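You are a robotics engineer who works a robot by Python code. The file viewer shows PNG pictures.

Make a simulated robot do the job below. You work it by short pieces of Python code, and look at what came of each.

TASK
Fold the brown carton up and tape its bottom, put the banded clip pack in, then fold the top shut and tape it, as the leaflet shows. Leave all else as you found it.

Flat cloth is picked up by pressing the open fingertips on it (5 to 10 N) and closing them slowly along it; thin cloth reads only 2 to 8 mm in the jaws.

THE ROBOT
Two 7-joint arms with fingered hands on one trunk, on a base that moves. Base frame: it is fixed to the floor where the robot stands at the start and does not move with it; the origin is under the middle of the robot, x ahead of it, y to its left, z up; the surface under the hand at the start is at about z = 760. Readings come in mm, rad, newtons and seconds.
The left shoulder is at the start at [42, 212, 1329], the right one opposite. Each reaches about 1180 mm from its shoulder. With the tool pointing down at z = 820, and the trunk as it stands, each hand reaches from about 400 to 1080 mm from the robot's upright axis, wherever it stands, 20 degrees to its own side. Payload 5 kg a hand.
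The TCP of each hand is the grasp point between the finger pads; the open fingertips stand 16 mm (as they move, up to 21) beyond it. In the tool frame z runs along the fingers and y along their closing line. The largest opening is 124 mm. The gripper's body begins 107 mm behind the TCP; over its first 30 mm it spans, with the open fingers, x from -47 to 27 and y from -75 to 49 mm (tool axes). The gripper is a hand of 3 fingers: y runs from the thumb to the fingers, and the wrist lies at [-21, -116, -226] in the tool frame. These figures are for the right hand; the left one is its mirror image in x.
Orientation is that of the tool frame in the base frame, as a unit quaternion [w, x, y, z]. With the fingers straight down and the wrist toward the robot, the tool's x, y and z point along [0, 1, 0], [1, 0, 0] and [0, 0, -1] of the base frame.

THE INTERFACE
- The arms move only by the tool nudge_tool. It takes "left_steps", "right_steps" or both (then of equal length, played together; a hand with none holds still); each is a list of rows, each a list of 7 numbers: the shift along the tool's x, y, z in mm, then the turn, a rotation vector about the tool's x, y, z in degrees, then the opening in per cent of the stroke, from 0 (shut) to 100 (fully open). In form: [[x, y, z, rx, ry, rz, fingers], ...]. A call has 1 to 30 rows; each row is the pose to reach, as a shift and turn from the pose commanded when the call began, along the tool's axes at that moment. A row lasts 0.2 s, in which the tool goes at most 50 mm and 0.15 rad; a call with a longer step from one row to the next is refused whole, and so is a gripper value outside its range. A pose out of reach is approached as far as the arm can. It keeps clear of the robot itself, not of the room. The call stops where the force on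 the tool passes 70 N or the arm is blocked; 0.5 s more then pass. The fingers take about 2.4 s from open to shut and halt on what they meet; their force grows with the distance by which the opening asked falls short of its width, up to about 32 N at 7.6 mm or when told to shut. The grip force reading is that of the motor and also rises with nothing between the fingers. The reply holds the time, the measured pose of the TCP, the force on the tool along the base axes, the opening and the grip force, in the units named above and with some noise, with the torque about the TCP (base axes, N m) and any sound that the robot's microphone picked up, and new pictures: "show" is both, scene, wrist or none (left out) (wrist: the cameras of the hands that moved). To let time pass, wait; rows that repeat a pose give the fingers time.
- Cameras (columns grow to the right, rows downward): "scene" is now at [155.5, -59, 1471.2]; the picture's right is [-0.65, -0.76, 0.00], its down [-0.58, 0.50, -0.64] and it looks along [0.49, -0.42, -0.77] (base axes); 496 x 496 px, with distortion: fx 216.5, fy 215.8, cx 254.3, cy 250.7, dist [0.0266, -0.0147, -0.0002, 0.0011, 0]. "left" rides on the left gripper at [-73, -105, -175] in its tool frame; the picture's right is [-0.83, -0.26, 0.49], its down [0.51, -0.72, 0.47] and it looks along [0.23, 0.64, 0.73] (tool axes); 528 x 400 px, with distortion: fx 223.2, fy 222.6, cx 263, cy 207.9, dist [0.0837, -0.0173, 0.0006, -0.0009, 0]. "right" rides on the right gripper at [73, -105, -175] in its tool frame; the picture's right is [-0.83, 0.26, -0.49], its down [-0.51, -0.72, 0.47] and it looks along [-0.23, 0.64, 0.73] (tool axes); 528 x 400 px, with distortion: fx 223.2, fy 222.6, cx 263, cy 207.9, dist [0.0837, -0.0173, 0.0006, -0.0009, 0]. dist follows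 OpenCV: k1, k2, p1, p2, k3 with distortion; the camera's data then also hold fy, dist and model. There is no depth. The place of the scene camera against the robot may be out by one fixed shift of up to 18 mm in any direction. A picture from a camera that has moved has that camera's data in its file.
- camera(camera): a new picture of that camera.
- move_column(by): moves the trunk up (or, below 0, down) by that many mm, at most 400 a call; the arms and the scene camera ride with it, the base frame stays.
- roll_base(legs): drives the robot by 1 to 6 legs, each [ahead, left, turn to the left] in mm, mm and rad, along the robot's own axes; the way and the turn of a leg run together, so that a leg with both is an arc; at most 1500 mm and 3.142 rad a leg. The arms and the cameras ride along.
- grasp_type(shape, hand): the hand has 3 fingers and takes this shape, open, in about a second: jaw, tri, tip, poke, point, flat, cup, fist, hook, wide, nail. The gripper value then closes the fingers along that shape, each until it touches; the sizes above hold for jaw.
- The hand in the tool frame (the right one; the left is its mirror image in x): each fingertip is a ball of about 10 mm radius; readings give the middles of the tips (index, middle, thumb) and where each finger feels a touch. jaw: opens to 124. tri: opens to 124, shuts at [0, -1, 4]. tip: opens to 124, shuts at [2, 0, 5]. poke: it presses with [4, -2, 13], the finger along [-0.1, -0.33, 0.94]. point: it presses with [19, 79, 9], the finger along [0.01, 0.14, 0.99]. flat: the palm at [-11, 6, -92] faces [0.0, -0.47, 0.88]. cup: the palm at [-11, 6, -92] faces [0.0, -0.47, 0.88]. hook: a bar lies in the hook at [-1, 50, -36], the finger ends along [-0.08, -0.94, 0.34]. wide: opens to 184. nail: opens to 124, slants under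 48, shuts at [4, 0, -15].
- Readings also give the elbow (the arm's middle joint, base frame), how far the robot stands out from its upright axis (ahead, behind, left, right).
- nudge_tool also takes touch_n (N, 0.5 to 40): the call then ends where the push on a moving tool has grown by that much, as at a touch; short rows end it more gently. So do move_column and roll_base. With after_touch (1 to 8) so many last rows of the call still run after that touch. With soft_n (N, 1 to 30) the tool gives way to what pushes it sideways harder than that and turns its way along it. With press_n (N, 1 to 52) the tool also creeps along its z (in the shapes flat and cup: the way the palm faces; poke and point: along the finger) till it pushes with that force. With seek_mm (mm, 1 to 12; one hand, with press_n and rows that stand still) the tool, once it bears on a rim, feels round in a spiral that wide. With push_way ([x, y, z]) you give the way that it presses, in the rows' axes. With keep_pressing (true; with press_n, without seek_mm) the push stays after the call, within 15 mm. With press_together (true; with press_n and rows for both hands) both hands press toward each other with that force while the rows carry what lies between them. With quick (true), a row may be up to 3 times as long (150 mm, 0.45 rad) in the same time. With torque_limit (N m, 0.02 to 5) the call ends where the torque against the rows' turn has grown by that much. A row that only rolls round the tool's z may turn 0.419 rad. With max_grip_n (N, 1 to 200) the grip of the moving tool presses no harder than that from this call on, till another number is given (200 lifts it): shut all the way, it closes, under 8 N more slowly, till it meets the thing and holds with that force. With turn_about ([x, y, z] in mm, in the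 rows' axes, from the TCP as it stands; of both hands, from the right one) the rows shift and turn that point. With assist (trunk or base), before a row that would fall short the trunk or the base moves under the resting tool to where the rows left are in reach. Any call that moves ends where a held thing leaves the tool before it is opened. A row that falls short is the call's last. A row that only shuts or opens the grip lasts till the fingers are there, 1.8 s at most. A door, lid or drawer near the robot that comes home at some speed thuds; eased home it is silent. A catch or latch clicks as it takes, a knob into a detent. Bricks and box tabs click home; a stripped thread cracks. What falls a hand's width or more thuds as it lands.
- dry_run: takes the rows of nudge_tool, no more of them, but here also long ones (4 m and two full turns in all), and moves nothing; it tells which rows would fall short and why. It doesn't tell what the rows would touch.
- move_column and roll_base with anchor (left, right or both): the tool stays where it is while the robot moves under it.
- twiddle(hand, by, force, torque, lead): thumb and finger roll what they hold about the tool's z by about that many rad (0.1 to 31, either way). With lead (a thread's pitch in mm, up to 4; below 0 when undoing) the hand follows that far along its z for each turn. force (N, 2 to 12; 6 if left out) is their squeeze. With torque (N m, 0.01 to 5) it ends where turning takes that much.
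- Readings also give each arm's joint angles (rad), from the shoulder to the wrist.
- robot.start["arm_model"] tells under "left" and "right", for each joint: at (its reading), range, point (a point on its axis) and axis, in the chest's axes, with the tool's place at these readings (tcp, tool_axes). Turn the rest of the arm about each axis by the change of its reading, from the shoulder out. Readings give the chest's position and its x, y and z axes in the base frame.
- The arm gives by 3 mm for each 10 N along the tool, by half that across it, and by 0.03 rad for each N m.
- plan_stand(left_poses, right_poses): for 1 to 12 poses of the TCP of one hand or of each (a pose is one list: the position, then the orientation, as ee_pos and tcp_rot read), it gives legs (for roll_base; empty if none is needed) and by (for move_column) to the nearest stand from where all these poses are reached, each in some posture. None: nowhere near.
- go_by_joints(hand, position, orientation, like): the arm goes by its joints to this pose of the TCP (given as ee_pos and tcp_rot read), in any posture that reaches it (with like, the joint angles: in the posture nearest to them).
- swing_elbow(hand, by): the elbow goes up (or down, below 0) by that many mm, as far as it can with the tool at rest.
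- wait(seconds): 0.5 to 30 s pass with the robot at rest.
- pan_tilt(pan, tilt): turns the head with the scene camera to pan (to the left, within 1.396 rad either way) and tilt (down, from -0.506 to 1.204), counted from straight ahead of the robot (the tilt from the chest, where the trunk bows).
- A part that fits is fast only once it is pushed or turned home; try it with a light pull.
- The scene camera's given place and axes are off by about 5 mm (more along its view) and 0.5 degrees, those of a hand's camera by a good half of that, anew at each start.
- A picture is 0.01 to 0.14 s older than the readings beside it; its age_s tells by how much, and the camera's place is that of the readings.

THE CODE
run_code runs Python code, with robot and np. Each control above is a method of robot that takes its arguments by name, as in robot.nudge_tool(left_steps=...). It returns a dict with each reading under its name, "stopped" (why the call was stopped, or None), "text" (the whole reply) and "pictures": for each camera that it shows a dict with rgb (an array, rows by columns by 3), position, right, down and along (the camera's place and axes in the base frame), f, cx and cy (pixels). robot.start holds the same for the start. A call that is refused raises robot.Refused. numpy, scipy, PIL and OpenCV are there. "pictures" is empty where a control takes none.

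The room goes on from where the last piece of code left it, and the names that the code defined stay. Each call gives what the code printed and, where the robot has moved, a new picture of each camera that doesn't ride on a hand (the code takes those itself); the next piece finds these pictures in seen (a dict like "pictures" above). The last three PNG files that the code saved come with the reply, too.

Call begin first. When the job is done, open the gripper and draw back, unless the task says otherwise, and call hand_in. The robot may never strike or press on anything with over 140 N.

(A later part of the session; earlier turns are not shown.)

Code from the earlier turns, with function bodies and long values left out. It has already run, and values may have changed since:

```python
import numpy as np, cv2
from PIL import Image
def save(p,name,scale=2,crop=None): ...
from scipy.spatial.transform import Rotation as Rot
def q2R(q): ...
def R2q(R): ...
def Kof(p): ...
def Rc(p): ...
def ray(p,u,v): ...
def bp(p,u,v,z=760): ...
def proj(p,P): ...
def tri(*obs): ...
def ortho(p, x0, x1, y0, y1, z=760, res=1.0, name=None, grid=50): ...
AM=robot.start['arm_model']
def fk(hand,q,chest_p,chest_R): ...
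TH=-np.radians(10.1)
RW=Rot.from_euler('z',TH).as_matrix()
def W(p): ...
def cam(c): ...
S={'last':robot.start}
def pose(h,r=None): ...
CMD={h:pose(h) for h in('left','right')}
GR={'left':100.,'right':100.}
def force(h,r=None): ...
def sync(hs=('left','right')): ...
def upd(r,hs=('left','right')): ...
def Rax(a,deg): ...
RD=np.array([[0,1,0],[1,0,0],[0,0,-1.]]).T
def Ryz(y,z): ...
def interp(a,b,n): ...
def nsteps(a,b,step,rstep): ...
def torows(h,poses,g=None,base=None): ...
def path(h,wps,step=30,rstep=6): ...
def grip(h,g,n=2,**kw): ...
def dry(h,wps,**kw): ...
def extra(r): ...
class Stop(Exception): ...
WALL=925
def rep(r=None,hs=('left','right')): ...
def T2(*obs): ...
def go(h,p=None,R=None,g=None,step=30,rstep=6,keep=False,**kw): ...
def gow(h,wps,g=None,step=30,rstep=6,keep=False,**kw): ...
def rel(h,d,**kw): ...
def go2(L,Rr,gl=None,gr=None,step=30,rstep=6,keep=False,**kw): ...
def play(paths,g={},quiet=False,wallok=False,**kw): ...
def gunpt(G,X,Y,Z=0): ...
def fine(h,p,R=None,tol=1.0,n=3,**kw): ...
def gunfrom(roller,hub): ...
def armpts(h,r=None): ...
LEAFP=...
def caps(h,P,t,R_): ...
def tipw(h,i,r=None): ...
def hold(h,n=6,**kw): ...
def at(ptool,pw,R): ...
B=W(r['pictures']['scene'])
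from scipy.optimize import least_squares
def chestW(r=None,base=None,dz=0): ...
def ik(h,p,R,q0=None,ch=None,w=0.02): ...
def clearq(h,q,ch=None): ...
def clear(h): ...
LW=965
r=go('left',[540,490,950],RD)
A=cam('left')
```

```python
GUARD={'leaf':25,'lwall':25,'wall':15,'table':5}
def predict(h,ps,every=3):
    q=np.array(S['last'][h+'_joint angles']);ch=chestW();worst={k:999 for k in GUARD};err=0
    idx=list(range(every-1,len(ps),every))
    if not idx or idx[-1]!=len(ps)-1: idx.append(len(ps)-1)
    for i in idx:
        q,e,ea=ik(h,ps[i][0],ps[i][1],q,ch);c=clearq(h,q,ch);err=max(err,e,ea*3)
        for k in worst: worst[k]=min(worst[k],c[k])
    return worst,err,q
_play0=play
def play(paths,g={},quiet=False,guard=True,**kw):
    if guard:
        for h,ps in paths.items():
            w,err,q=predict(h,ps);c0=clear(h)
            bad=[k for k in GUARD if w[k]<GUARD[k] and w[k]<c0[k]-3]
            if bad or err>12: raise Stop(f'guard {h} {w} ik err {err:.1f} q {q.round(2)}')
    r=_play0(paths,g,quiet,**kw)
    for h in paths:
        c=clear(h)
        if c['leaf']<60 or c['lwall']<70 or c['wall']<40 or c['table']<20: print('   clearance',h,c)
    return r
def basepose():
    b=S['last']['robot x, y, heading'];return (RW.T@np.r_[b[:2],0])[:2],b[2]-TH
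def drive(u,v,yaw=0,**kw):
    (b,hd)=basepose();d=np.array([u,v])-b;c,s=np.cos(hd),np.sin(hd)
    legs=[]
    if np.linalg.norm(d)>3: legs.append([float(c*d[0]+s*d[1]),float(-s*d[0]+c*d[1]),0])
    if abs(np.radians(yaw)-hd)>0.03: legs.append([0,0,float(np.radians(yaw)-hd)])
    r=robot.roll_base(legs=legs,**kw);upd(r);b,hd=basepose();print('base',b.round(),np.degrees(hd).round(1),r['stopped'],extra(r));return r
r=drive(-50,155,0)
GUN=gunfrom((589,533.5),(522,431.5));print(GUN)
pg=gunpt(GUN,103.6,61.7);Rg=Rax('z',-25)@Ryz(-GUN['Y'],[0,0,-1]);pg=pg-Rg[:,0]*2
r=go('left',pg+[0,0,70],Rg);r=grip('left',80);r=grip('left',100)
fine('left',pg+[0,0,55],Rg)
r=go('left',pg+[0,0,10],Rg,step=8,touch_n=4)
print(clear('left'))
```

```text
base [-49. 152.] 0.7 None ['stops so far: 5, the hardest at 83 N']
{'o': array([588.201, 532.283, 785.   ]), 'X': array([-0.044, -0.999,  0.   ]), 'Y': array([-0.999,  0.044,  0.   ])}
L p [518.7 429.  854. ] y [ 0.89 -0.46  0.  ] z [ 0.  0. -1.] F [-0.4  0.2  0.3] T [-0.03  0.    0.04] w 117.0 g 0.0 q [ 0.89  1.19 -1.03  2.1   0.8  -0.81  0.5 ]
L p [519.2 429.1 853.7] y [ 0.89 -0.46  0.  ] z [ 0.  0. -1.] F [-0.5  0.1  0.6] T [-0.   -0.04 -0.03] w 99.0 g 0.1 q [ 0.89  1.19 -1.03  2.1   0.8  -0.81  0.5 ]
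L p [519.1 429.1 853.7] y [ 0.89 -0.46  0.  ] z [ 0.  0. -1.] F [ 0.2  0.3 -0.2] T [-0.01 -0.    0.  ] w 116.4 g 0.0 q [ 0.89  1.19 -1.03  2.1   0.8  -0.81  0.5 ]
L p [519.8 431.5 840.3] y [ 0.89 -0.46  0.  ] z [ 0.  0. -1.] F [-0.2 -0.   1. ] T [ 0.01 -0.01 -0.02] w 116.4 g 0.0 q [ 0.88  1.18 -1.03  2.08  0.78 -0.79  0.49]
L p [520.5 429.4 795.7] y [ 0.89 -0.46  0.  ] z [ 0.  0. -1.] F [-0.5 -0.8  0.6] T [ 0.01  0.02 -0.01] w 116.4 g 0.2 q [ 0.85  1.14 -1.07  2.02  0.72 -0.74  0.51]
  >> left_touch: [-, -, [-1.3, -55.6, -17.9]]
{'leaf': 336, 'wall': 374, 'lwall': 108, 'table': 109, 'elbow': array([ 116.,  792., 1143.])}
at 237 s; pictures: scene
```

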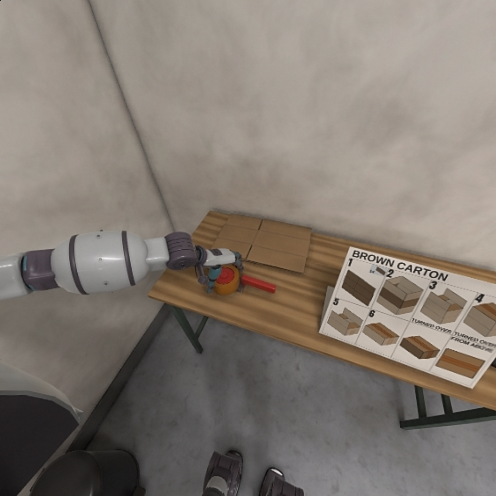

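```python
r=grip('left',0,n=3)
Pg0=pose('left')
r=rel('left',[0,0,60],step=10)
r=go('left',[770,380,860],Rg,step=25)
R2=Rax('z',-14)@Rg
r=go('left',[790,50,850],R2,step=25);print(clear('left'))
r=go('left',[790,45,788],R2,step=5,touch_n=5)
PARK=pose('left')
r=grip('left',100,n=4)
r=rel('left',[0,0,70],step=15)
r=go('left',[760,200,930],R2)
A=cam('left');ortho(A,640,920,-200,250,812,0.45,'b.png',50)
```

```text
L p [520.2 429.5 796.2] y [ 0.89 -0.46 -0.  ] z [-0.  0. -1.] F [-0.9  1.8  1.7] T [0.05 0.03 0.03] w 103.6 g 32.1 q [ 0.85  1.14 -1.07  2.02  0.72 -0.74  0.51]
  >> left_touch: [[-10.4, 52.8, -18.1], [12.8, 53.5, 4.5], [-0.7, -53.1, -18.1]]
L p [520.2 431.  856.1] y [ 0.89 -0.46 -0.  ] z [ 0.  0. -1.] F [-0.5 -0.2 -3.3] T [ 0.04 -0.    0.02] w 102.5 g 32.0 q [ 0.9   1.19 -1.03  2.1   0.8  -0.81  0.5 ]
  >> left_touch: [[-7.8, 53.0, 4.7], [12.8, 52.6, 5.3], [-0.7, -53.5, -17.6]]
L p [769.5 379.7 859. ] y [ 0.89 -0.46  0.  ] z [-0.   -0.01 -1.  ] F [ 0.3 -0.2 -4.1] T [0.03 0.02 0.02] w 102.4 g 31.7 q [ 1.22  0.74 -1.07  1.45  1.03 -0.9   0.14]
  >> left_touch: [[-8.1, 52.6, 5.3], [13.6, 51.7, 4.8], [-1.4, -53.0, -18.5]]
L p [791.   48.7 848.3] y [ 0.75 -0.66 -0.  ] z [ 0.    0.01 -1.  ] F [-0.1 -0.3 -4.3] T [0.01 0.01 0.01] w 102.5 g 31.6 q [ 1.32  0.22 -1.18  1.17  0.9  -0.93  0.14]
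  >> left_touch: [[-9.3, 52.5, 4.9], [13.9, 51.8, 4.6], [-0.9, -52.9, -16.8]]
   clearance left {'leaf': 45, 'wall': 97, 'lwall': 456, 'table': 164, 'elbow': array([ 398.,  444., 1095.])}
{'leaf': 45, 'wall': 97, 'lwall': 456, 'table': 164, 'elbow': array([ 398.,  444., 1095.])}
L p [792.2  45.  796.6] y [ 0.75 -0.66  0.  ] z [-0.   -0.01 -1.  ] F [-0.4 -0.9 -4.3] T [ 0.12 -0.06  0.03] w 103.1 g 31.8 q [ 1.28  0.19 -1.2   1.08  0.9  -0.85  0.1 ]
  >> left_touch: [[-7.9, 52.7, 5.1], [12.6, 52.1, 4.3], [0.1, -53.3, -17.1]] | stopped in row 13 (left hand): the force on the tool changed by as much as was asked; the commanded pose now lies on the row's line, as far along as the tool got
L p [791.   44.7 797.8] y [ 0.75 -0.66  0.  ] z [-0.   -0.01 -1.  ] F [ 0.7  0.2 -0.4] T [-0.01  0.03 -0.01] w 116.8 g 0.1 q [ 1.27  0.19 -1.19  1.09  0.9  -0.85  0.09]
L p [791.6  45.8 868. ] y [ 0.75 -0.66  0.01] z [-0.   -0.01 -1.  ] F [0.2 0.1 0.6] T [-0.05  0.02 -0.03] w 116.8 g 0.0 q [ 1.32  0.22 -1.16  1.2   0.9  -0.96  0.14]
   clearance left {'leaf': 46, 'wall': 96, 'lwall': 454, 'table': 184, 'elbow': array([ 400.,  446., 1097.])}
L p [762.  198.7 930.7] y [ 0.75 -0.67 -0.  ] z [-0.  0. -1.] F [ 0.5 -0.3  0.2] T [ 0.01 -0.01 -0.01] w 116.8 g 0.1 q [ 1.32  0.53 -1.1   1.48  1.04 -1.04  0.09]
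at 260 s; pictures: scene, b.png
```

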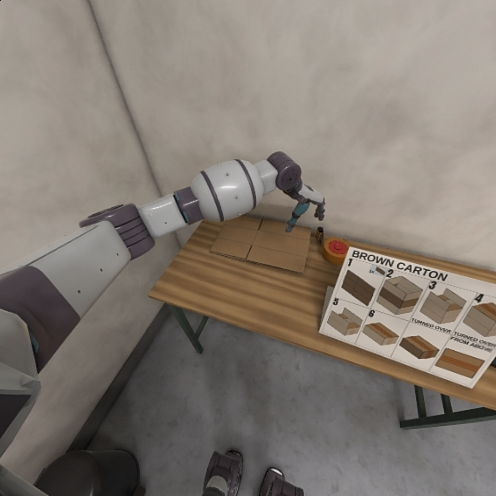

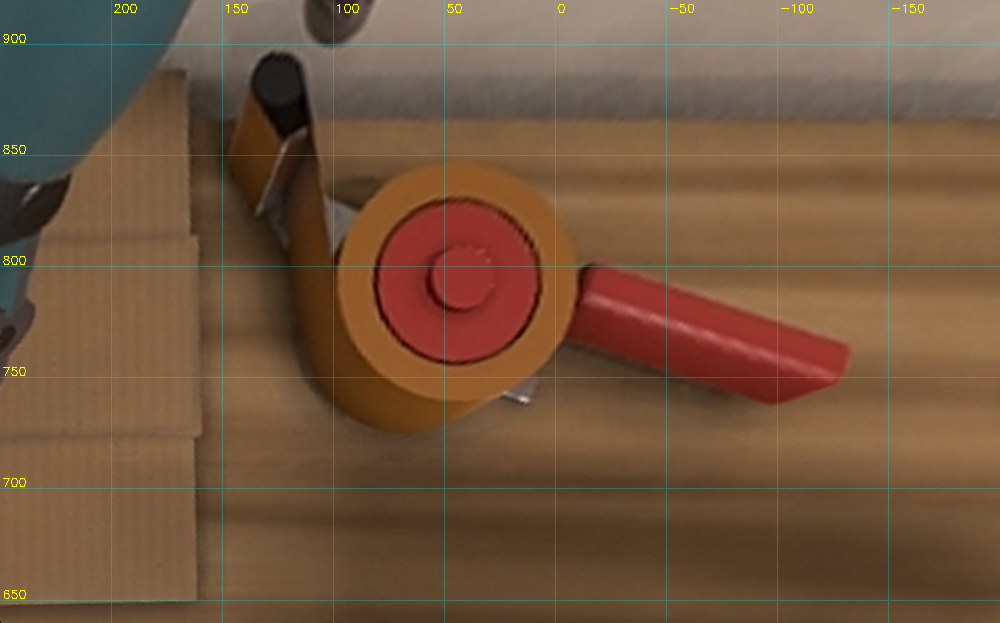

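```python
def Rflat(f,n):
    # hand flat: f = way the fingers point, n = way the palm faces
    f=np.array(f,float);f/=np.linalg.norm(f);n=np.array(n,float);n=n-f*(n@f);n/=np.linalg.norm(n)
    c,s=0.882,0.471
    return Ryz(c*f-s*n,s*f+c*n)
def shape(h,sh):
    r=robot.grasp_type(shape=sh,hand=h);S['last']=r;GR[h]=100.;return r
def pushway(h,d): return [float(x) for x in CMD[h][1].T@np.array(d,float)]
GUN=gunfrom((884,124.5),(794.5,43.5))
r=go('left',[680,400,950],Rax('z',-30)@RD);shape('left','flat')
TM={'left':np.array([14.2,130.4,-23.9]),'right':np.array([-14.2,130.4,-23.9])}
a=np.radians(24);Rf=Rax('z',-30)@Rflat([np.cos(a),0,-np.sin(a)],[0,0,-1])
r=go('left',at(TM['left'],[770,360,815],Rf),Rf)
r=go('left',at(TM['left'],[770,360,775],Rf),Rf,step=5,touch_n=3)
r=hold('left',8,press_n=14,push_way=pushway('left',[0,0,-1]))
r=rel('left',[-160,55,0],step=7,press_n=15,push_way=pushway('left',[0,0,-1]))
r=rel('left',[0,0,120],step=20)
B=cam('scene');ortho(B,350,950,-100,750,765,0.8,'b.png',50)
```

```text
L p [679.2 402.7 950.6] y [ 0.87 -0.5  -0.  ] z [ 0.    0.01 -1.  ] F [-0.6  0.9  0.4] T [ 0.01  0.03 -0.01] w 116.8 g 0.1 q [ 1.19  0.95 -1.    1.79  1.07 -1.01  0.22]
L p [650.6 410.  782.4] y [ 0.86 -0.5   0.08] z [ 0.07 -0.04 -1.  ] F [-0.4 -1.2 -0.3] T [ 0.    0.   -0.02] w 0.0 g 0.0 q [ 0.95  0.93 -1.04  1.69  0.9  -0.67  0.21]
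L p [651.8 410.4 745.6] y [ 0.86 -0.5   0.08] z [ 0.07 -0.04 -1.  ] F [-0.3  0.2  1.8] T [-0.11 -0.19 -0.02] w 0.0 g 0.0 q [ 0.94  0.9  -1.07  1.64  0.88 -0.62  0.2 ]
  >> left_touch: [-, [15.2, 131.4, -16.6], -] | stopped in row 9 (left hand): the force on the tool changed by as much as was asked; the commanded pose now lies on the row's line, as far along as the tool got
L p [653.7 409.3 739.4] y [ 0.86 -0.5   0.12] z [ 0.1  -0.06 -0.99] F [ 0.   0.9 10.4] T [-0.63 -1.4   0.07] w 0.0 g 0.0 q [ 0.91  0.9  -1.06  1.62  0.85 -0.56  0.2 ]
  >> left_touch: [[-16.1, 117.7, -21.8], [14.8, 132.8, -20.3], -]
L p [496.1 463.3 739.8] y [ 0.86 -0.5   0.12] z [ 0.11 -0.06 -0.99] F [ 4.3 -2.3 14.4] T [-0.64 -1.5   0.06] w 0.0 g 0.0 q [ 0.6   1.17 -0.95  1.94  0.61 -0.45  0.45]
  >> left_touch: [-, [15.1, 129.9, -16.8], -]
L p [498.7 461.8 851.3] y [ 0.86 -0.5   0.07] z [ 0.06 -0.03 -1.  ] F [ 0.1  0.3 -0.3] T [-0.02 -0.02  0.01] w 0.0 g 0.0 q [ 0.73  1.28 -0.92  2.11  0.82 -0.64  0.41]
at 280 s; pictures: scene, b.png
```

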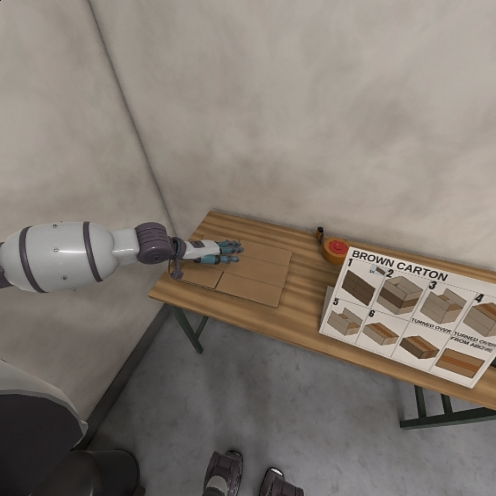

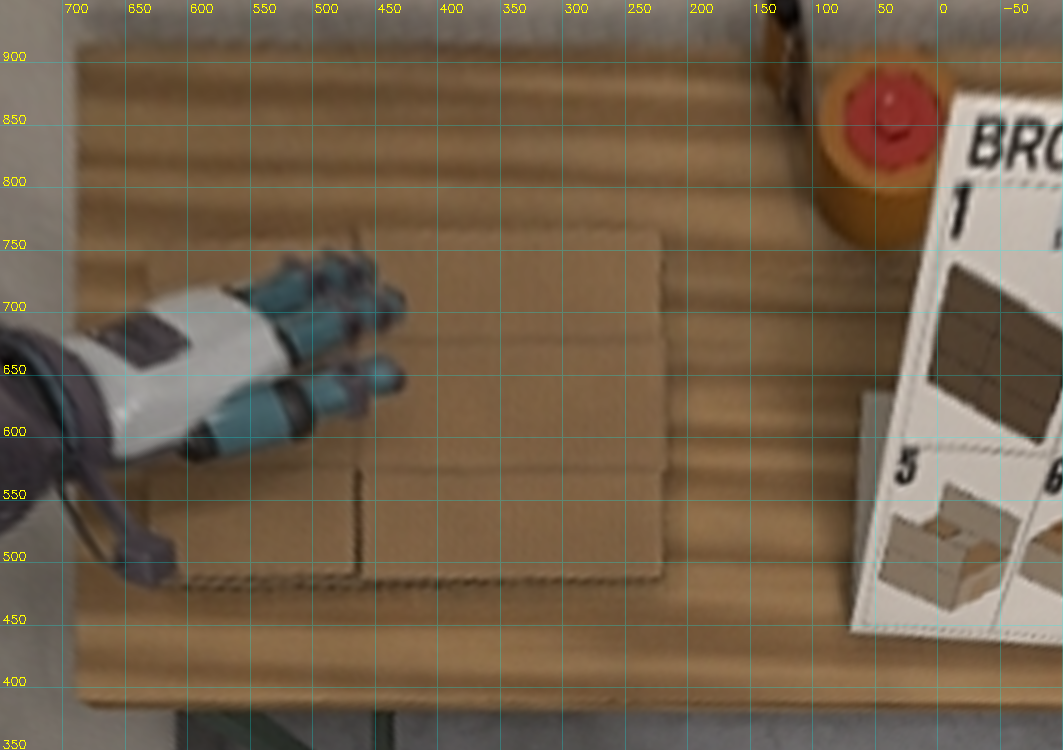

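```python
def Rclap(h,pitch,inw=0,yaw=0):
    # pitch: fingers from straight down toward forward; inw: fingers slanted inward
    s=-1 if h=='left' else 1
    a=np.radians(pitch);b=np.radians(inw)
    f=np.array([np.sin(a)*np.cos(b),s*np.sin(b),-np.cos(a)*np.cos(b)])
    return Rax('z',yaw)@Rflat(f,[0,s,0])
RL=Rclap('left',30,5);RR=Rclap('right',30,5)
r=go('left',at(TM['left'],[620,520,900],RL),RL);print(clear('left'))
shape('right','flat')
r=drive(-60,250,10)
print(clear('left'),clear('right'))
r=robot.pan_tilt(pan=0.1,tilt=0.8)
rep()
print(predict('right',path('right',[(at(TM['right'],[600,190,1000],RR),RR)])))
```

```text
L p [ 576.6  447.2 1002.2] y [ 0.46  0.39 -0.8 ] z [ 0.2  -0.92 -0.34] F [-0.5 -0.7 -0.5] T [ 0.03 -0.01 -0.01] w 0.0 g 0.0 q [ 0.75  1.29 -0.68  2.    1.5  -0.81  1.91]
{'leaf': 448, 'wall': 346, 'lwall': 78, 'table': 248, 'elbow': array([  74.,  822., 1205.])}
base [-60. 243.] 1.0 stopped in leg 1: the robot was blocked (the scanner: something stands in an arm's way); the commanded pose is now the measured one ['stops so far: 6, the hardest at 83 N', "stopped in leg 1: the robot was blocked (the scanner: something stands in an arm's way); the commanded pose is now the measured one"]
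{'leaf': 537, 'wall': 358, 'lwall': -10, 'table': 249, 'elbow': array([  62.,  910., 1207.])} {'leaf': 226, 'wall': 459, 'lwall': 869, 'table': 444, 'elbow': array([  48., -290., 1682.])}
L p [ 565.9  537.1 1001.4] y [ 0.46  0.39 -0.8 ] z [ 0.2  -0.92 -0.34] F [-1.  -0.5 -0.4] T [-0.01 -0.04 -0.02] w 0.0 g 0.0 q [ 0.75  1.29 -0.68  2.    1.5  -0.8   1.91]
R p [ 441.7 -172.7 1128.5] y [ 0.99 -0.16 -0.  ] z [-0.  0. -1.] F [-0.1  0.2  0.6] T [0.02 0.01 0.  ] w 118.9 g 0.1 q [ 0.22  2.43 -0.37  2.4   0.85 -0.41  1.7 ]
  >> stopped in leg 1: the robot was blocked (the scanner: something stands in an arm's way); the commanded pose is now the measured one
({'leaf': 131, 'lwall': 762, 'wall': 358, 'table': 352}, np.float64(7.134501455195232), array([-1.112,  2.26 ,  1.218,  2.211,  1.096, -0.716,  2.962]))
at 292 s; pictures: scene
```

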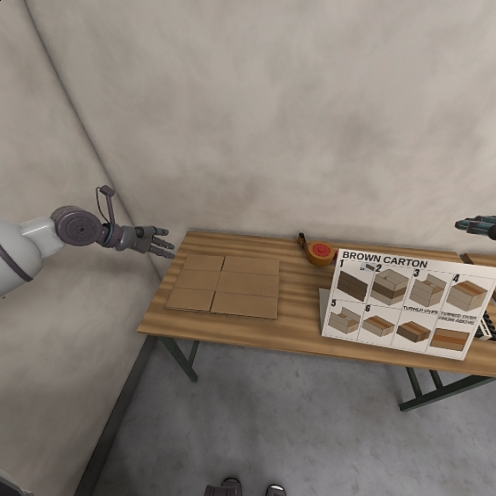

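```python
def swing(h,by):
    r=robot.swing_elbow(hand=h,by=by);S['last']=r;print(h,'swing',r['stopped'],[e for e in extra(r) if not e.startswith('stops')],clear(h),np.round(r[h+'_joint angles'],2));return r
swing('left',-200)
r=go('right',[520,-50,1130],Rax('z',10)@RD)
swing('right',-300)
```

```text
left swing None [] {'leaf': 537, 'wall': 358, 'lwall': 89, 'table': 249, 'elbow': array([  44.,  811., 1018.])} [ 0.41  0.84 -0.02  2.    1.26 -1.31  1.8 ]
R p [ 523.1  -48.5 1129.7] y [ 0.99  0.17 -0.  ] z [-0. -0. -1.] F [ 1.  -1.   0.5] T [-0.01  0.01  0.03] w 118.9 g 0.0 q [-0.07  2.33  0.1   2.29  1.12 -0.47  1.29]
right swing None ['right hand out of reach, approached as far as the arm can: row 1'] {'leaf': 192, 'wall': 376, 'lwall': 868, 'table': 446, 'elbow': array([ 124., -426., 1345.])} [-1.18  1.78  1.52  2.29  1.14 -1.14  0.87]
at 299 s; pictures: scene
```

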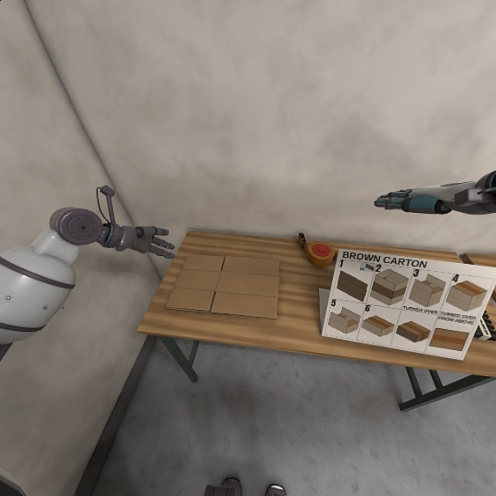

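```python
def gj(h,p,R,like=None):
    kw={} if like is None else dict(like=[float(x) for x in like])
    r=robot.go_by_joints(hand=h,position=[float(x) for x in RW@np.array(p,float)],orientation=R2q(RW@R),**kw);S['last']=r;sync([h]);rep(r,[h]);print(clear(h));return r
r=go('right',[540,60,1230],Rax('z',10)@RD)
Rt=Rclap('right',70,10);pt=np.array([560,170,1230.])
q,e,ea=ik('right',pt,Rt,[0.8,0.7,-0.3,1.9,1.2,-1.0,1.5]);print(q,e,ea,clearq('right',q))
q0=np.array(S['last']['right_joint angles'])
for s in np.linspace(0,1,9):
    qq=q0+(q-q0)*s;print(fk('right',qq,*chestW())[2].round(),clearq('right',qq))
```

```text
R p [ 536.4   61.2 1230.6] y [ 0.99  0.17 -0.  ] z [-0. -0. -1.] F [-0.3  0.2  0.4] T [-0.04  0.03 -0.04] w 118.9 g 0.1 q [-0.78  2.06  1.31  2.26  1.31 -1.24  1.08]
[ 0.62   0.563 -0.158  2.387  0.779 -1.136  1.908] 0.010440650273309664 0.008046182592957262 {'leaf': 186, 'wall': 376, 'lwall': 858, 'table': 361, 'elbow': array([ 150., -214.,  956.])}
[ 536.   62. 1230.] {'leaf': 285, 'wall': 362, 'lwall': 829, 'table': 545, 'elbow': array([ 217., -369., 1445.])}
[ 540.  -37. 1237.] {'leaf': 289, 'wall': 368, 'lwall': 866, 'table': 549, 'elbow': array([ 134., -411., 1427.])}
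[ 531. -113. 1229.] {'leaf': 280, 'wall': 388, 'lwall': 866, 'table': 537, 'elbow': array([  61., -437., 1380.])}
[ 519. -156. 1206.] {'leaf': 257, 'wall': 410, 'lwall': 866, 'table': 507, 'elbow': array([   7., -445., 1309.])}
[ 516. -160. 1176.] {'leaf': 224, 'wall': 423, 'lwall': 866, 'table': 465, 'elbow': array([ -20., -434., 1224.])}
[ 525. -125. 1152.] {'leaf': 188, 'wall': 421, 'lwall': 866, 'table': 425, 'elbow': array([ -16., -404., 1134.])}
[ 544.  -52. 1147.] {'leaf': 161, 'wall': 406, 'lwall': 866, 'table': 400, 'elbow': array([  17., -356., 1053.])}
[ 561.   50. 1172.] {'leaf': 156, 'wall': 386, 'lwall': 866, 'table': 401, 'elbow': array([  76., -292.,  991.])}
[ 560.  170. 1230.] {'leaf': 186, 'wall': 376, 'lwall': 858, 'table': 361, 'elbow': array([ 150., -214.,  956.])}
at 301 s; pictures: scene
```

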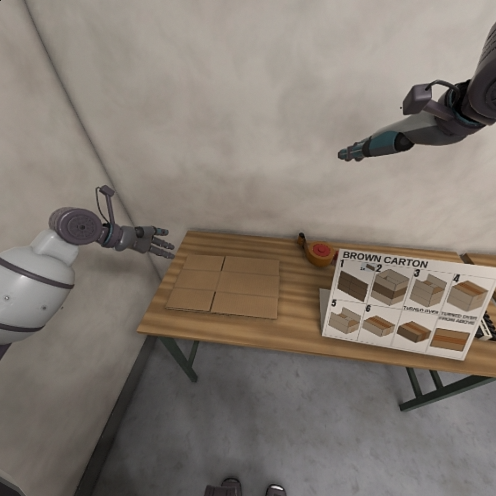

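```python
try: r=gj('right',pt,Rt,q)
except robot.Refused as e: print('refused',e)
r=go('right',at(TM['right'],[618,185,880],RR),RR);print(clear('right'))
r=go('left',at(TM['left'],[618,655,880],RL),RL);print(clear('left'))
A=cam('left');B=cam('right');save(A,'a.png');save(B,'b.png')
```

```text
R p [ 561.1  169.9 1229.4] y [ 0.89 -0.31 -0.32] z [ 0.29  0.95 -0.11] F [-0.7 -0.7  0.7] T [0.03 0.02 0.02] w 118.9 g 0.1 q [ 1.6   1.22 -1.45  2.38  0.34 -0.59  2.94]
{'leaf': 186, 'wall': 376, 'lwall': 857, 'table': 435, 'elbow': array([ 180., -401., 1286.])}
R p [573.5 259.6 985.2] y [ 0.46 -0.39 -0.8 ] z [ 0.2   0.92 -0.34] F [ 0.  -0.2  0.5] T [0.01 0.01 0.  ] w 118.9 g 0.0 q [ 1.35  0.88 -1.41  2.12  0.84 -0.87  2.79]
{'leaf': 70, 'wall': 348, 'lwall': 762, 'table': 229, 'elbow': array([ 282., -307., 1172.])}
L p [576.  582.5 983.3] y [ 0.46  0.39 -0.8 ] z [ 0.19 -0.92 -0.34] F [ 0.2 -0.4  0.1] T [ 0.01 -0.01  0.05] w 0.0 g 0.0 q [ 0.4   0.86  0.01  1.9   1.32 -1.3   1.67]
{'leaf': 582, 'wall': 345, 'lwall': 82, 'table': 228, 'elbow': array([  40.,  818., 1023.])}
at 313 s; pictures: scene, a.png, b.png
```

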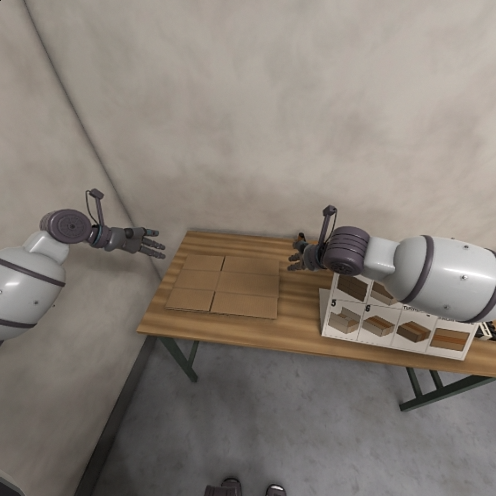

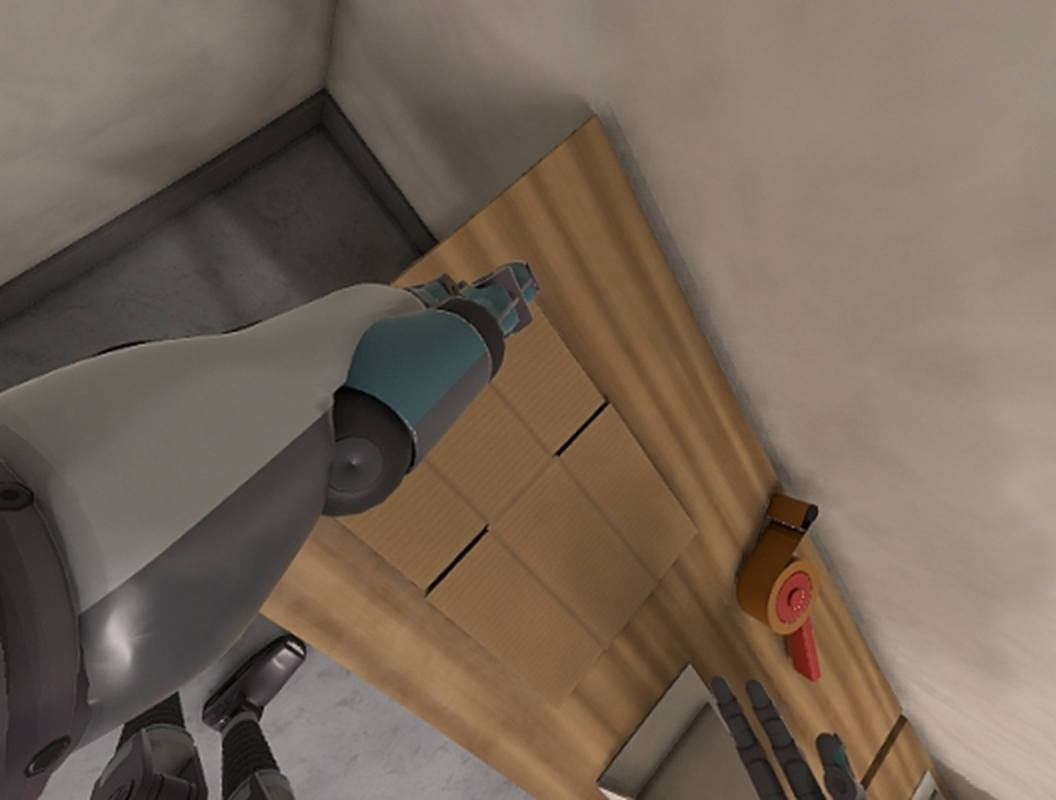

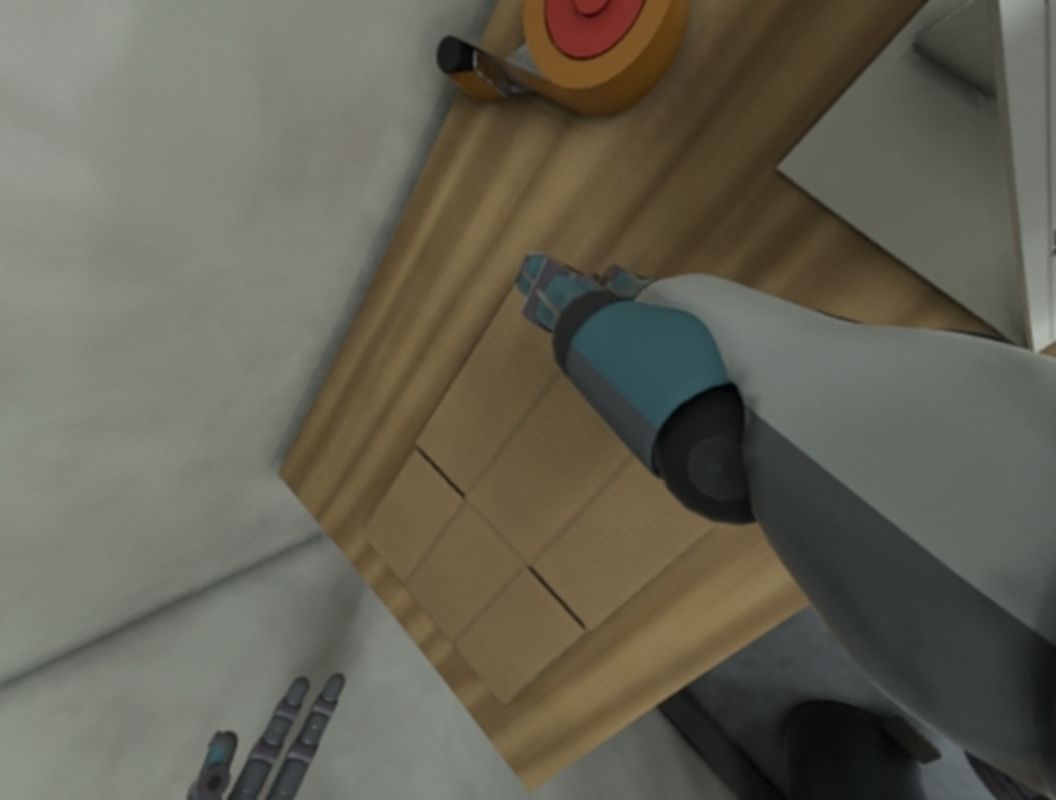

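```python
print(tri((A,558/2,455/2),(B,465/2,497/2)),tri((A,487/2,528/2),(B,528/2,567/2)),tri((A,607/2,403/2),(B,416/2,447/2)),tri((A,427/2,594/2),(B,584/2,628/2)))
print(bp(A,696/2,533/2,773),bp(A,660/2,582/2,773),bp(A,603/2,652/2,773),bp(B,405/2,583/2,765),bp(B,453/2,645/2,765))
swing('right',-150)
Image.fromarray(np.vstack([ortho(p,440,800,120,720,770,0.7,None,50) for p in (A,B)])).save('b.png')
```

```text
(array([662.403, 454.891, 768.82 ]), [1.0, 1.0]) (array([559.211, 455.432, 768.916]), [0.2, 0.2]) (array([744.051, 456.513, 769.91 ]), [0.6, 0.6]) (array([478.764, 453.648, 769.933]), [0.6, 0.6])
[743.145 226.274 773.   ] [664.912 221.033 773.   ] [556.611 222.979 773.   ] [655.575 617.931 765.   ] [560.711 620.428 765.   ]
right swing None [] {'leaf': 70, 'wall': 347, 'lwall': 762, 'table': 231, 'elbow': array([ 218., -256., 1029.])} [ 0.88  0.71 -0.83  2.12  0.82 -1.17  2.48]
at 315 s; pictures: scene, b.png
```

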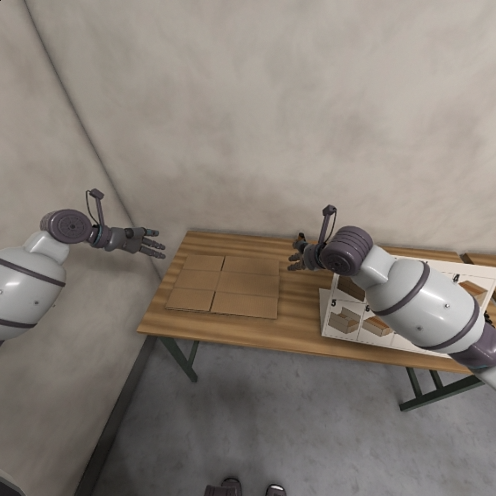

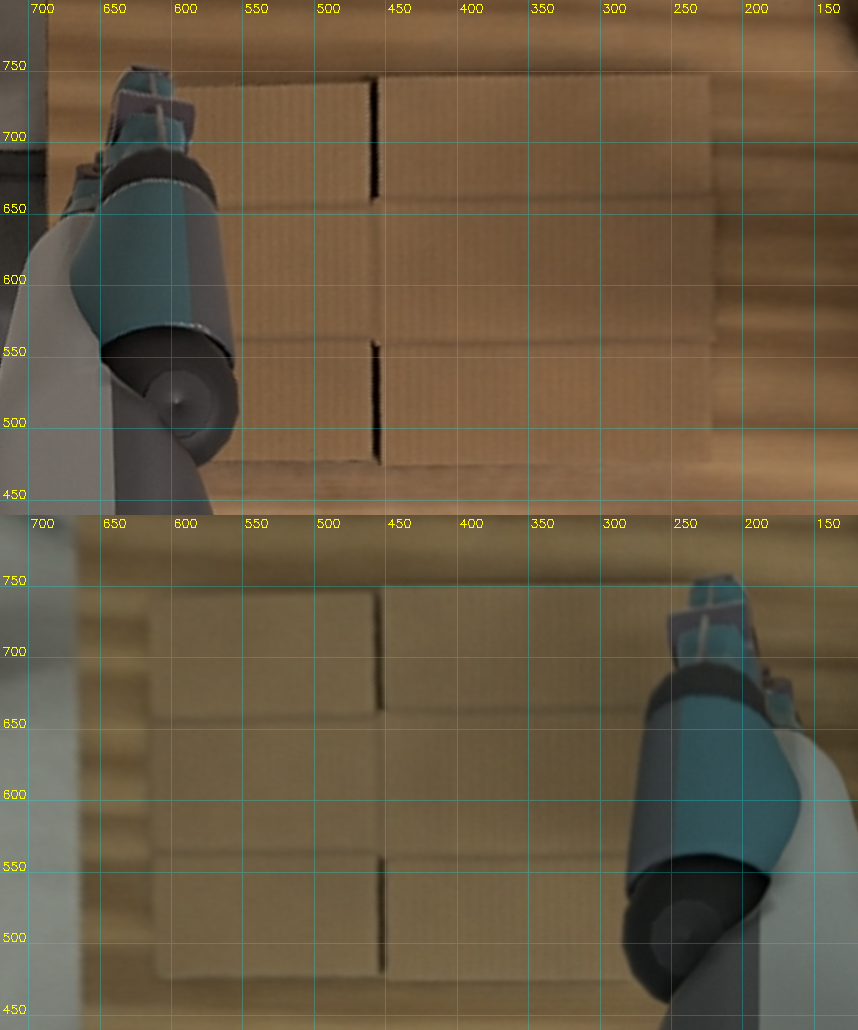

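```python
r=go('left',at(TM['left'],[610,640,790],RL),RL,step=20)
r=go('left',at(TM['left'],[610,640,760],RL),RL,step=4,touch_n=3);print(tipw('left',1),tipw('left',0))
r=go('right',at(TM['right'],[610,200,790],RR),RR,step=20)
r=go('right',at(TM['right'],[610,200,760],RR),RR,step=4,touch_n=3);print(tipw('right',1),tipw('right',0),r['right_fingertips'])
print(clear('left'),clear('right'))
```

```text
L p [565.9 565.8 890.7] y [ 0.46  0.39 -0.8 ] z [ 0.2  -0.92 -0.34] F [ 0.6  0.6 -0.7] T [-0.03 -0.02  0.01] w 0.0 g 0.1 q [ 0.32  0.78 -0.04  1.84  1.25 -1.18  1.59]
L p [567.3 566.7 875.5] y [ 0.46  0.4  -0.8 ] z [ 0.2  -0.92 -0.34] F [-0.2 -0.2  1. ] T [ 0.02 -0.03 -0.02] w 0.0 g 0.1 q [ 0.32  0.77 -0.05  1.82  1.24 -1.17  1.57]
  >> left_touch: [-, [20.1, 142.0, -21.5], -] | stopped in row 6 (left hand): the force on the tool changed by as much as was asked; the commanded pose now lies on the row's line, as far along as the tool got
[610.018 639.593 771.487] [629.629 641.691 798.914]
R p [568.2 273.4 891.2] y [ 0.46 -0.39 -0.8 ] z [ 0.19  0.92 -0.34] F [-0.7  0.6 -1.5] T [ 0.03  0.01 -0.01] w 118.9 g 0.0 q [ 0.78  0.67 -0.88  2.02  0.7  -1.03  2.44]
R p [566.2 273.9 876.8] y [ 0.46 -0.39 -0.8 ] z [ 0.19  0.92 -0.34] F [ 0.6 -0.3  1.1] T [-0.09 -0.03  0.05] w 118.9 g 0.0 q [ 0.76  0.67 -0.88  2.    0.68 -1.01  2.42]
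  >> left_touch: [-, [19.7, 143.3, -22.9], -] | right_touch: [-, [-20.9, 141.3, -21.2], -] | stopped in row 7 (right hand): the force on the tool changed by as much as was asked; the commanded pose now lies on the row's line, as far along as the tool got
   clearance right {'leaf': 58, 'wall': 356, 'lwall': 748, 'table': 122, 'elbow': array([ 182., -238.,  989.])}
[608.563 202.401 773.997] [628.814 199.758 801.133] [[16.0, 118.2, -30.3], [-15.1, 129.4, -22.5], [50.9, 69.3, -57.4]]
{'leaf': 559, 'wall': 354, 'lwall': 111, 'table': 123, 'elbow': array([ 15., 789., 987.])} {'leaf': 58, 'wall': 356, 'lwall': 748, 'table': 122, 'elbow': array([ 182., -238.,  989.])}
at 321 s; pictures: scene
```

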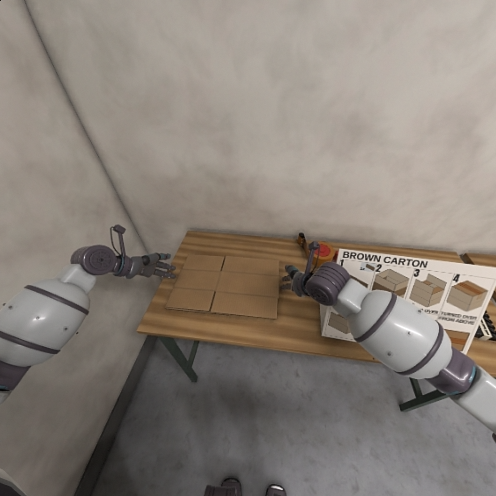

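```python
r=rel('left',[0,-8,0],step=4)
r=rel('left',[0,0,-2.5],step=2)
r=rel('right',[2,30,0.5],step=2,touch_n=6)
r=robot.wait(seconds=0.6);S['last']=r;rep();print(tipw('left',1),tipw('right',1))
def shot(name='s.png',c=(600,420,800),hw=110,hh=90,scale=5):
    A=cam('scene');x,y=proj(A,c)[0].astype(int)
    save(A,name,scale,(x-hw,y-hh,x+hw,y+hh));return A
shot();save(cam('right'),'b.png')
```

```text
L p [567.4 558.8 876.5] y [ 0.46  0.39 -0.8 ] z [ 0.2  -0.92 -0.34] F [-0.4 -0.4  0.5] T [ 0.02 -0.03  0.03] w 0.0 g 0.2 q [ 0.32  0.76 -0.06  1.83  1.22 -1.17  1.58]
  >> left_touch: [-, [17.9, 132.3, -16.1], -] | right_touch: [-, [-20.6, 142.1, -22.7], -]
L p [567.1 559.3 874.4] y [ 0.46  0.4  -0.79] z [ 0.2  -0.92 -0.34] F [-0.1  0.6  2. ] T [ 0.2  -0.09  0.02] w 0.0 g 0.0 q [ 0.32  0.76 -0.06  1.83  1.22 -1.17  1.58]
  >> left_touch: [-, [19.6, 139.6, -20.6], -] | right_touch: [-, [-21.2, 141.5, -23.8], -]
R p [569.3 294.8 874.6] y [ 0.45 -0.42 -0.79] z [ 0.21  0.91 -0.36] F [-0.5 -4.5 -0.4] T [-0.39  0.   -0.22] w 118.9 g 0.0 q [ 0.77  0.61 -0.89  1.99  0.63 -1.07  2.45]
  >> left_touch: [-, [20.5, 136.2, -19.4], -] | right_touch: [-, [-16.9, 127.1, -14.4], -] | stopped in row 15 (right hand): the force on the tool changed by as much as was asked; the commanded pose now lies on the row's line, as far along as the tool got
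L p [567.2 559.8 877.2] y [ 0.46  0.42 -0.78] z [ 0.21 -0.91 -0.37] F [0.  2.8 2.9] T [ 0.5  -0.11  0.12] w 0.0 g 0.0 q [ 0.31  0.77 -0.06  1.85  1.19 -1.16  1.6 ]
R p [568.3 295.  875.5] y [ 0.45 -0.41 -0.79] z [ 0.2   0.91 -0.35] F [ 0.3 -3.6 -0.2] T [-0.31  0.04 -0.13] w 118.9 g 0.1 q [ 0.76  0.61 -0.89  1.99  0.64 -1.06  2.45]
  >> left_touch: [-, [18.8, 137.9, -20.2], -] | right_touch: [-, [-16.0, 127.8, -16.3], -]
[609.263 636.313 776.513] [608.172 222.963 773.371]
at 327 s; pictures: scene, s.png, b.png
```

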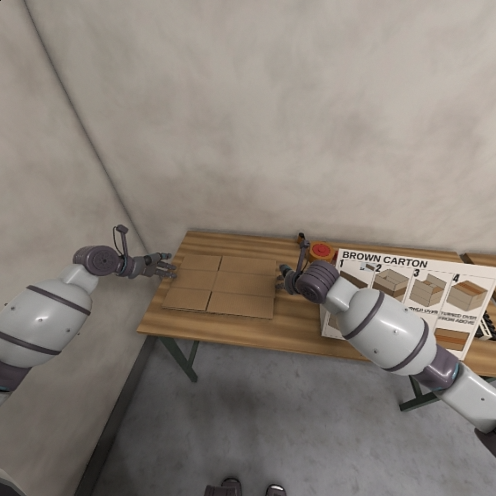

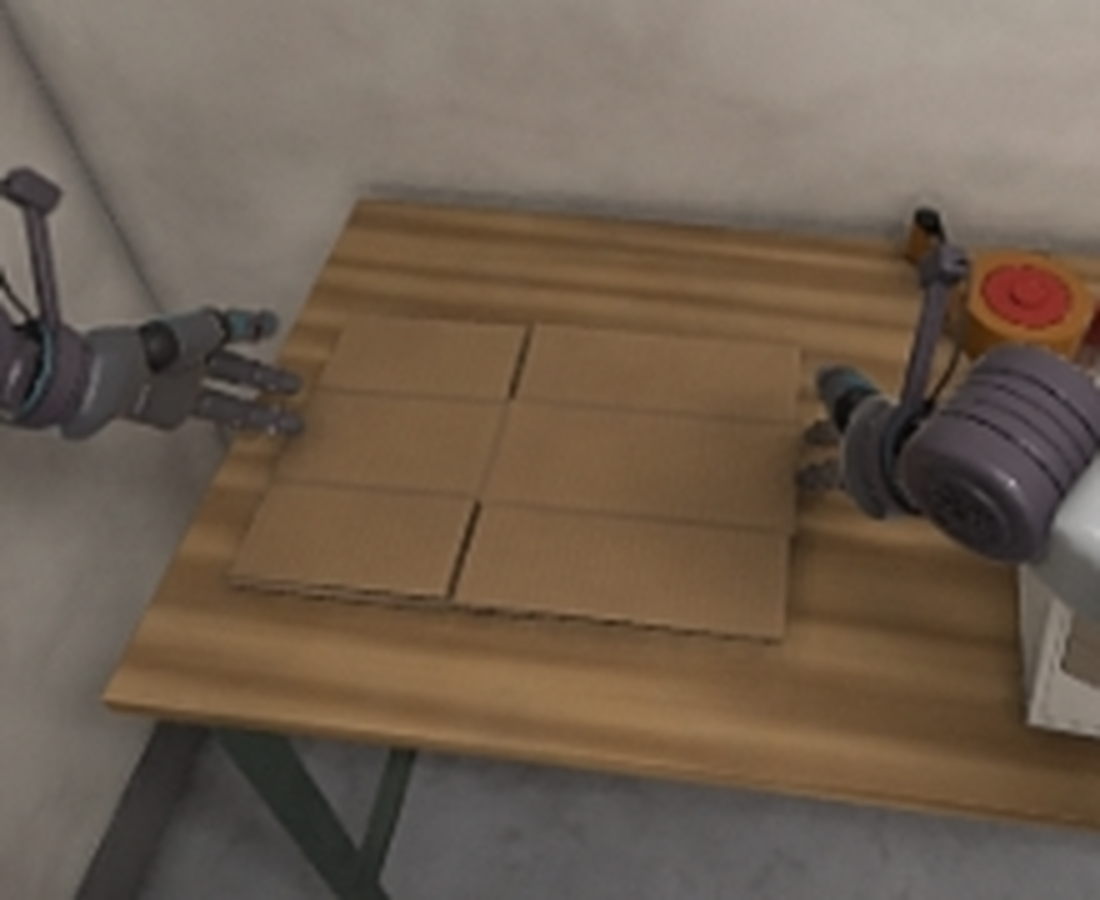

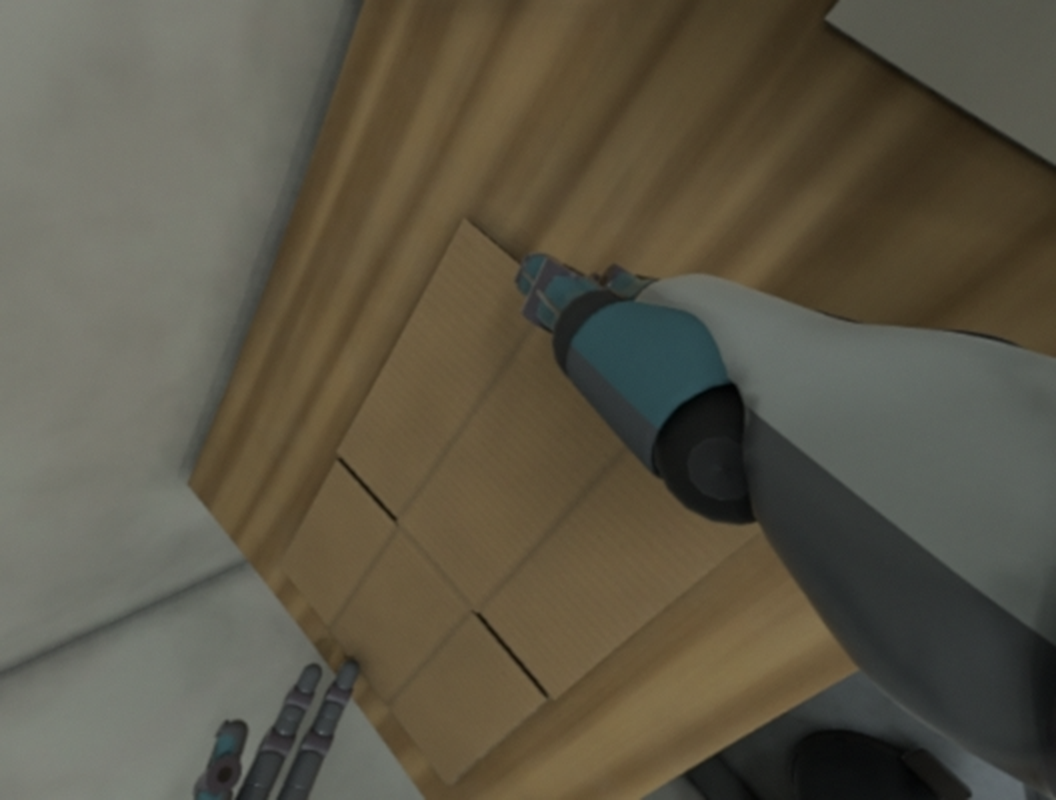

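```python
r=rel('right',[0,-10,0],step=3)
r=hold('left',10,press_n=14,push_way=pushway('left',[0,0,-1]))
print(tipw('left',1))
r=rel('right',[0,30,0],step=2,touch_n=8)
r=robot.wait(seconds=0.6);S['last']=r;rep();print(tipw('left',1),tipw('right',1))
r=rel('right',[0,5,10],step=2)
r=robot.wait(seconds=0.6);S['last']=r;rep();print(tipw('left',1),tipw('right',1))
A=shot()
```

```text
R p [568.7 287.7 875.8] y [ 0.46 -0.39 -0.79] z [ 0.2   0.92 -0.34] F [-1.  -0.5  0.7] T [-0.07 -0.01  0.  ] w 118.9 g 0.0 q [ 0.76  0.63 -0.88  1.99  0.66 -1.03  2.43]
  >> left_touch: [-, [19.4, 136.6, -20.4], -] | right_touch: [-, [-20.2, 141.3, -20.9], -]
L p [567.1 559.6 874.2] y [ 0.47  0.44 -0.77] z [ 0.22 -0.9  -0.38] F [-3.4 -2.1 14.5] T [ 0.92 -0.23  0.17] w 0.0 g 0.0 q [ 0.31  0.77 -0.06  1.85  1.17 -1.15  1.6 ]
  >> left_touch: [-, [18.2, 134.6, -19.3], -] | right_touch: [-, [-21.3, 142.3, -22.9], -]
[610.177 636.132 774.751]
R p [569.1 312.3 876.1] y [ 0.46 -0.41 -0.79] z [ 0.21  0.91 -0.36] F [ 0.4 -4.8  0.8] T [-0.64 -0.02 -0.26] w 118.9 g 0.1 q [ 0.77  0.57 -0.9   1.98  0.61 -1.09  2.46]
  >> left_touch: [-, [19.0, 138.1, -23.6], -] | right_touch: [-, [-15.9, 133.7, -24.3], -]
L p [569.3 562.4 873.7] y [ 0.48  0.44 -0.76] z [ 0.22 -0.9  -0.39] F [ 0.5  3.5 13.1] T [ 1.34 -0.52  0.09] w 0.0 g 0.0 q [ 0.31  0.77 -0.06  1.85  1.16 -1.15  1.59]
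R p [569.4 311.8 875.5] y [ 0.46 -0.42 -0.78] z [ 0.21  0.91 -0.36] F [ 0.6 -8.3 -0.4] T [-0.84 -0.01 -0.34] w 118.9 g 0.0 q [ 0.77  0.57 -0.9   1.98  0.6  -1.1   2.46]
  >> left_touch: [-, [18.6, 139.1, -24.7], -] | right_touch: [-, [-15.2, 130.5, -18.7], -]
[614.842 646.198 775.301] [612.017 234.26  773.836]
R p [570.4 315.8 885.1] y [ 0.46 -0.43 -0.78] z [ 0.21  0.9  -0.37] F [-0.5 -9.7  0. ] T [-0.91  0.02 -0.44] w 118.9 g 0.1 q [ 0.79  0.57 -0.9   2.    0.6  -1.12  2.48]
  >> left_touch: [-, [18.0, 138.8, -23.6], -] | right_touch: [-, [-14.8, 128.2, -18.8], -]
L p [570.1 566.4 872. ] y [ 0.47  0.46 -0.75] z [ 0.22 -0.89 -0.4 ] F [0.4 9.4 8.9] T [ 1.77 -0.55  0.32] w 0.0 g 0.1 q [ 0.31  0.77 -0.06  1.86  1.14 -1.15  1.6 ]
R p [570.5 315.8 885.1] y [ 0.45 -0.43 -0.78] z [ 0.22  0.9  -0.37] F [ -0.3 -10.4  -0.8] T [-1.03  0.   -0.45] w 118.9 g 0.1 q [ 0.79  0.57 -0.9   2.    0.6  -1.12  2.48]
  >> left_touch: [-, [18.3, 139.5, -23.4], -] | right_touch: [-, [-14.8, 128.4, -17.1], -]
[613.837 648.893 774.485] [611.717 237.637 784.183]
at 338 s; pictures: scene, s.png
```

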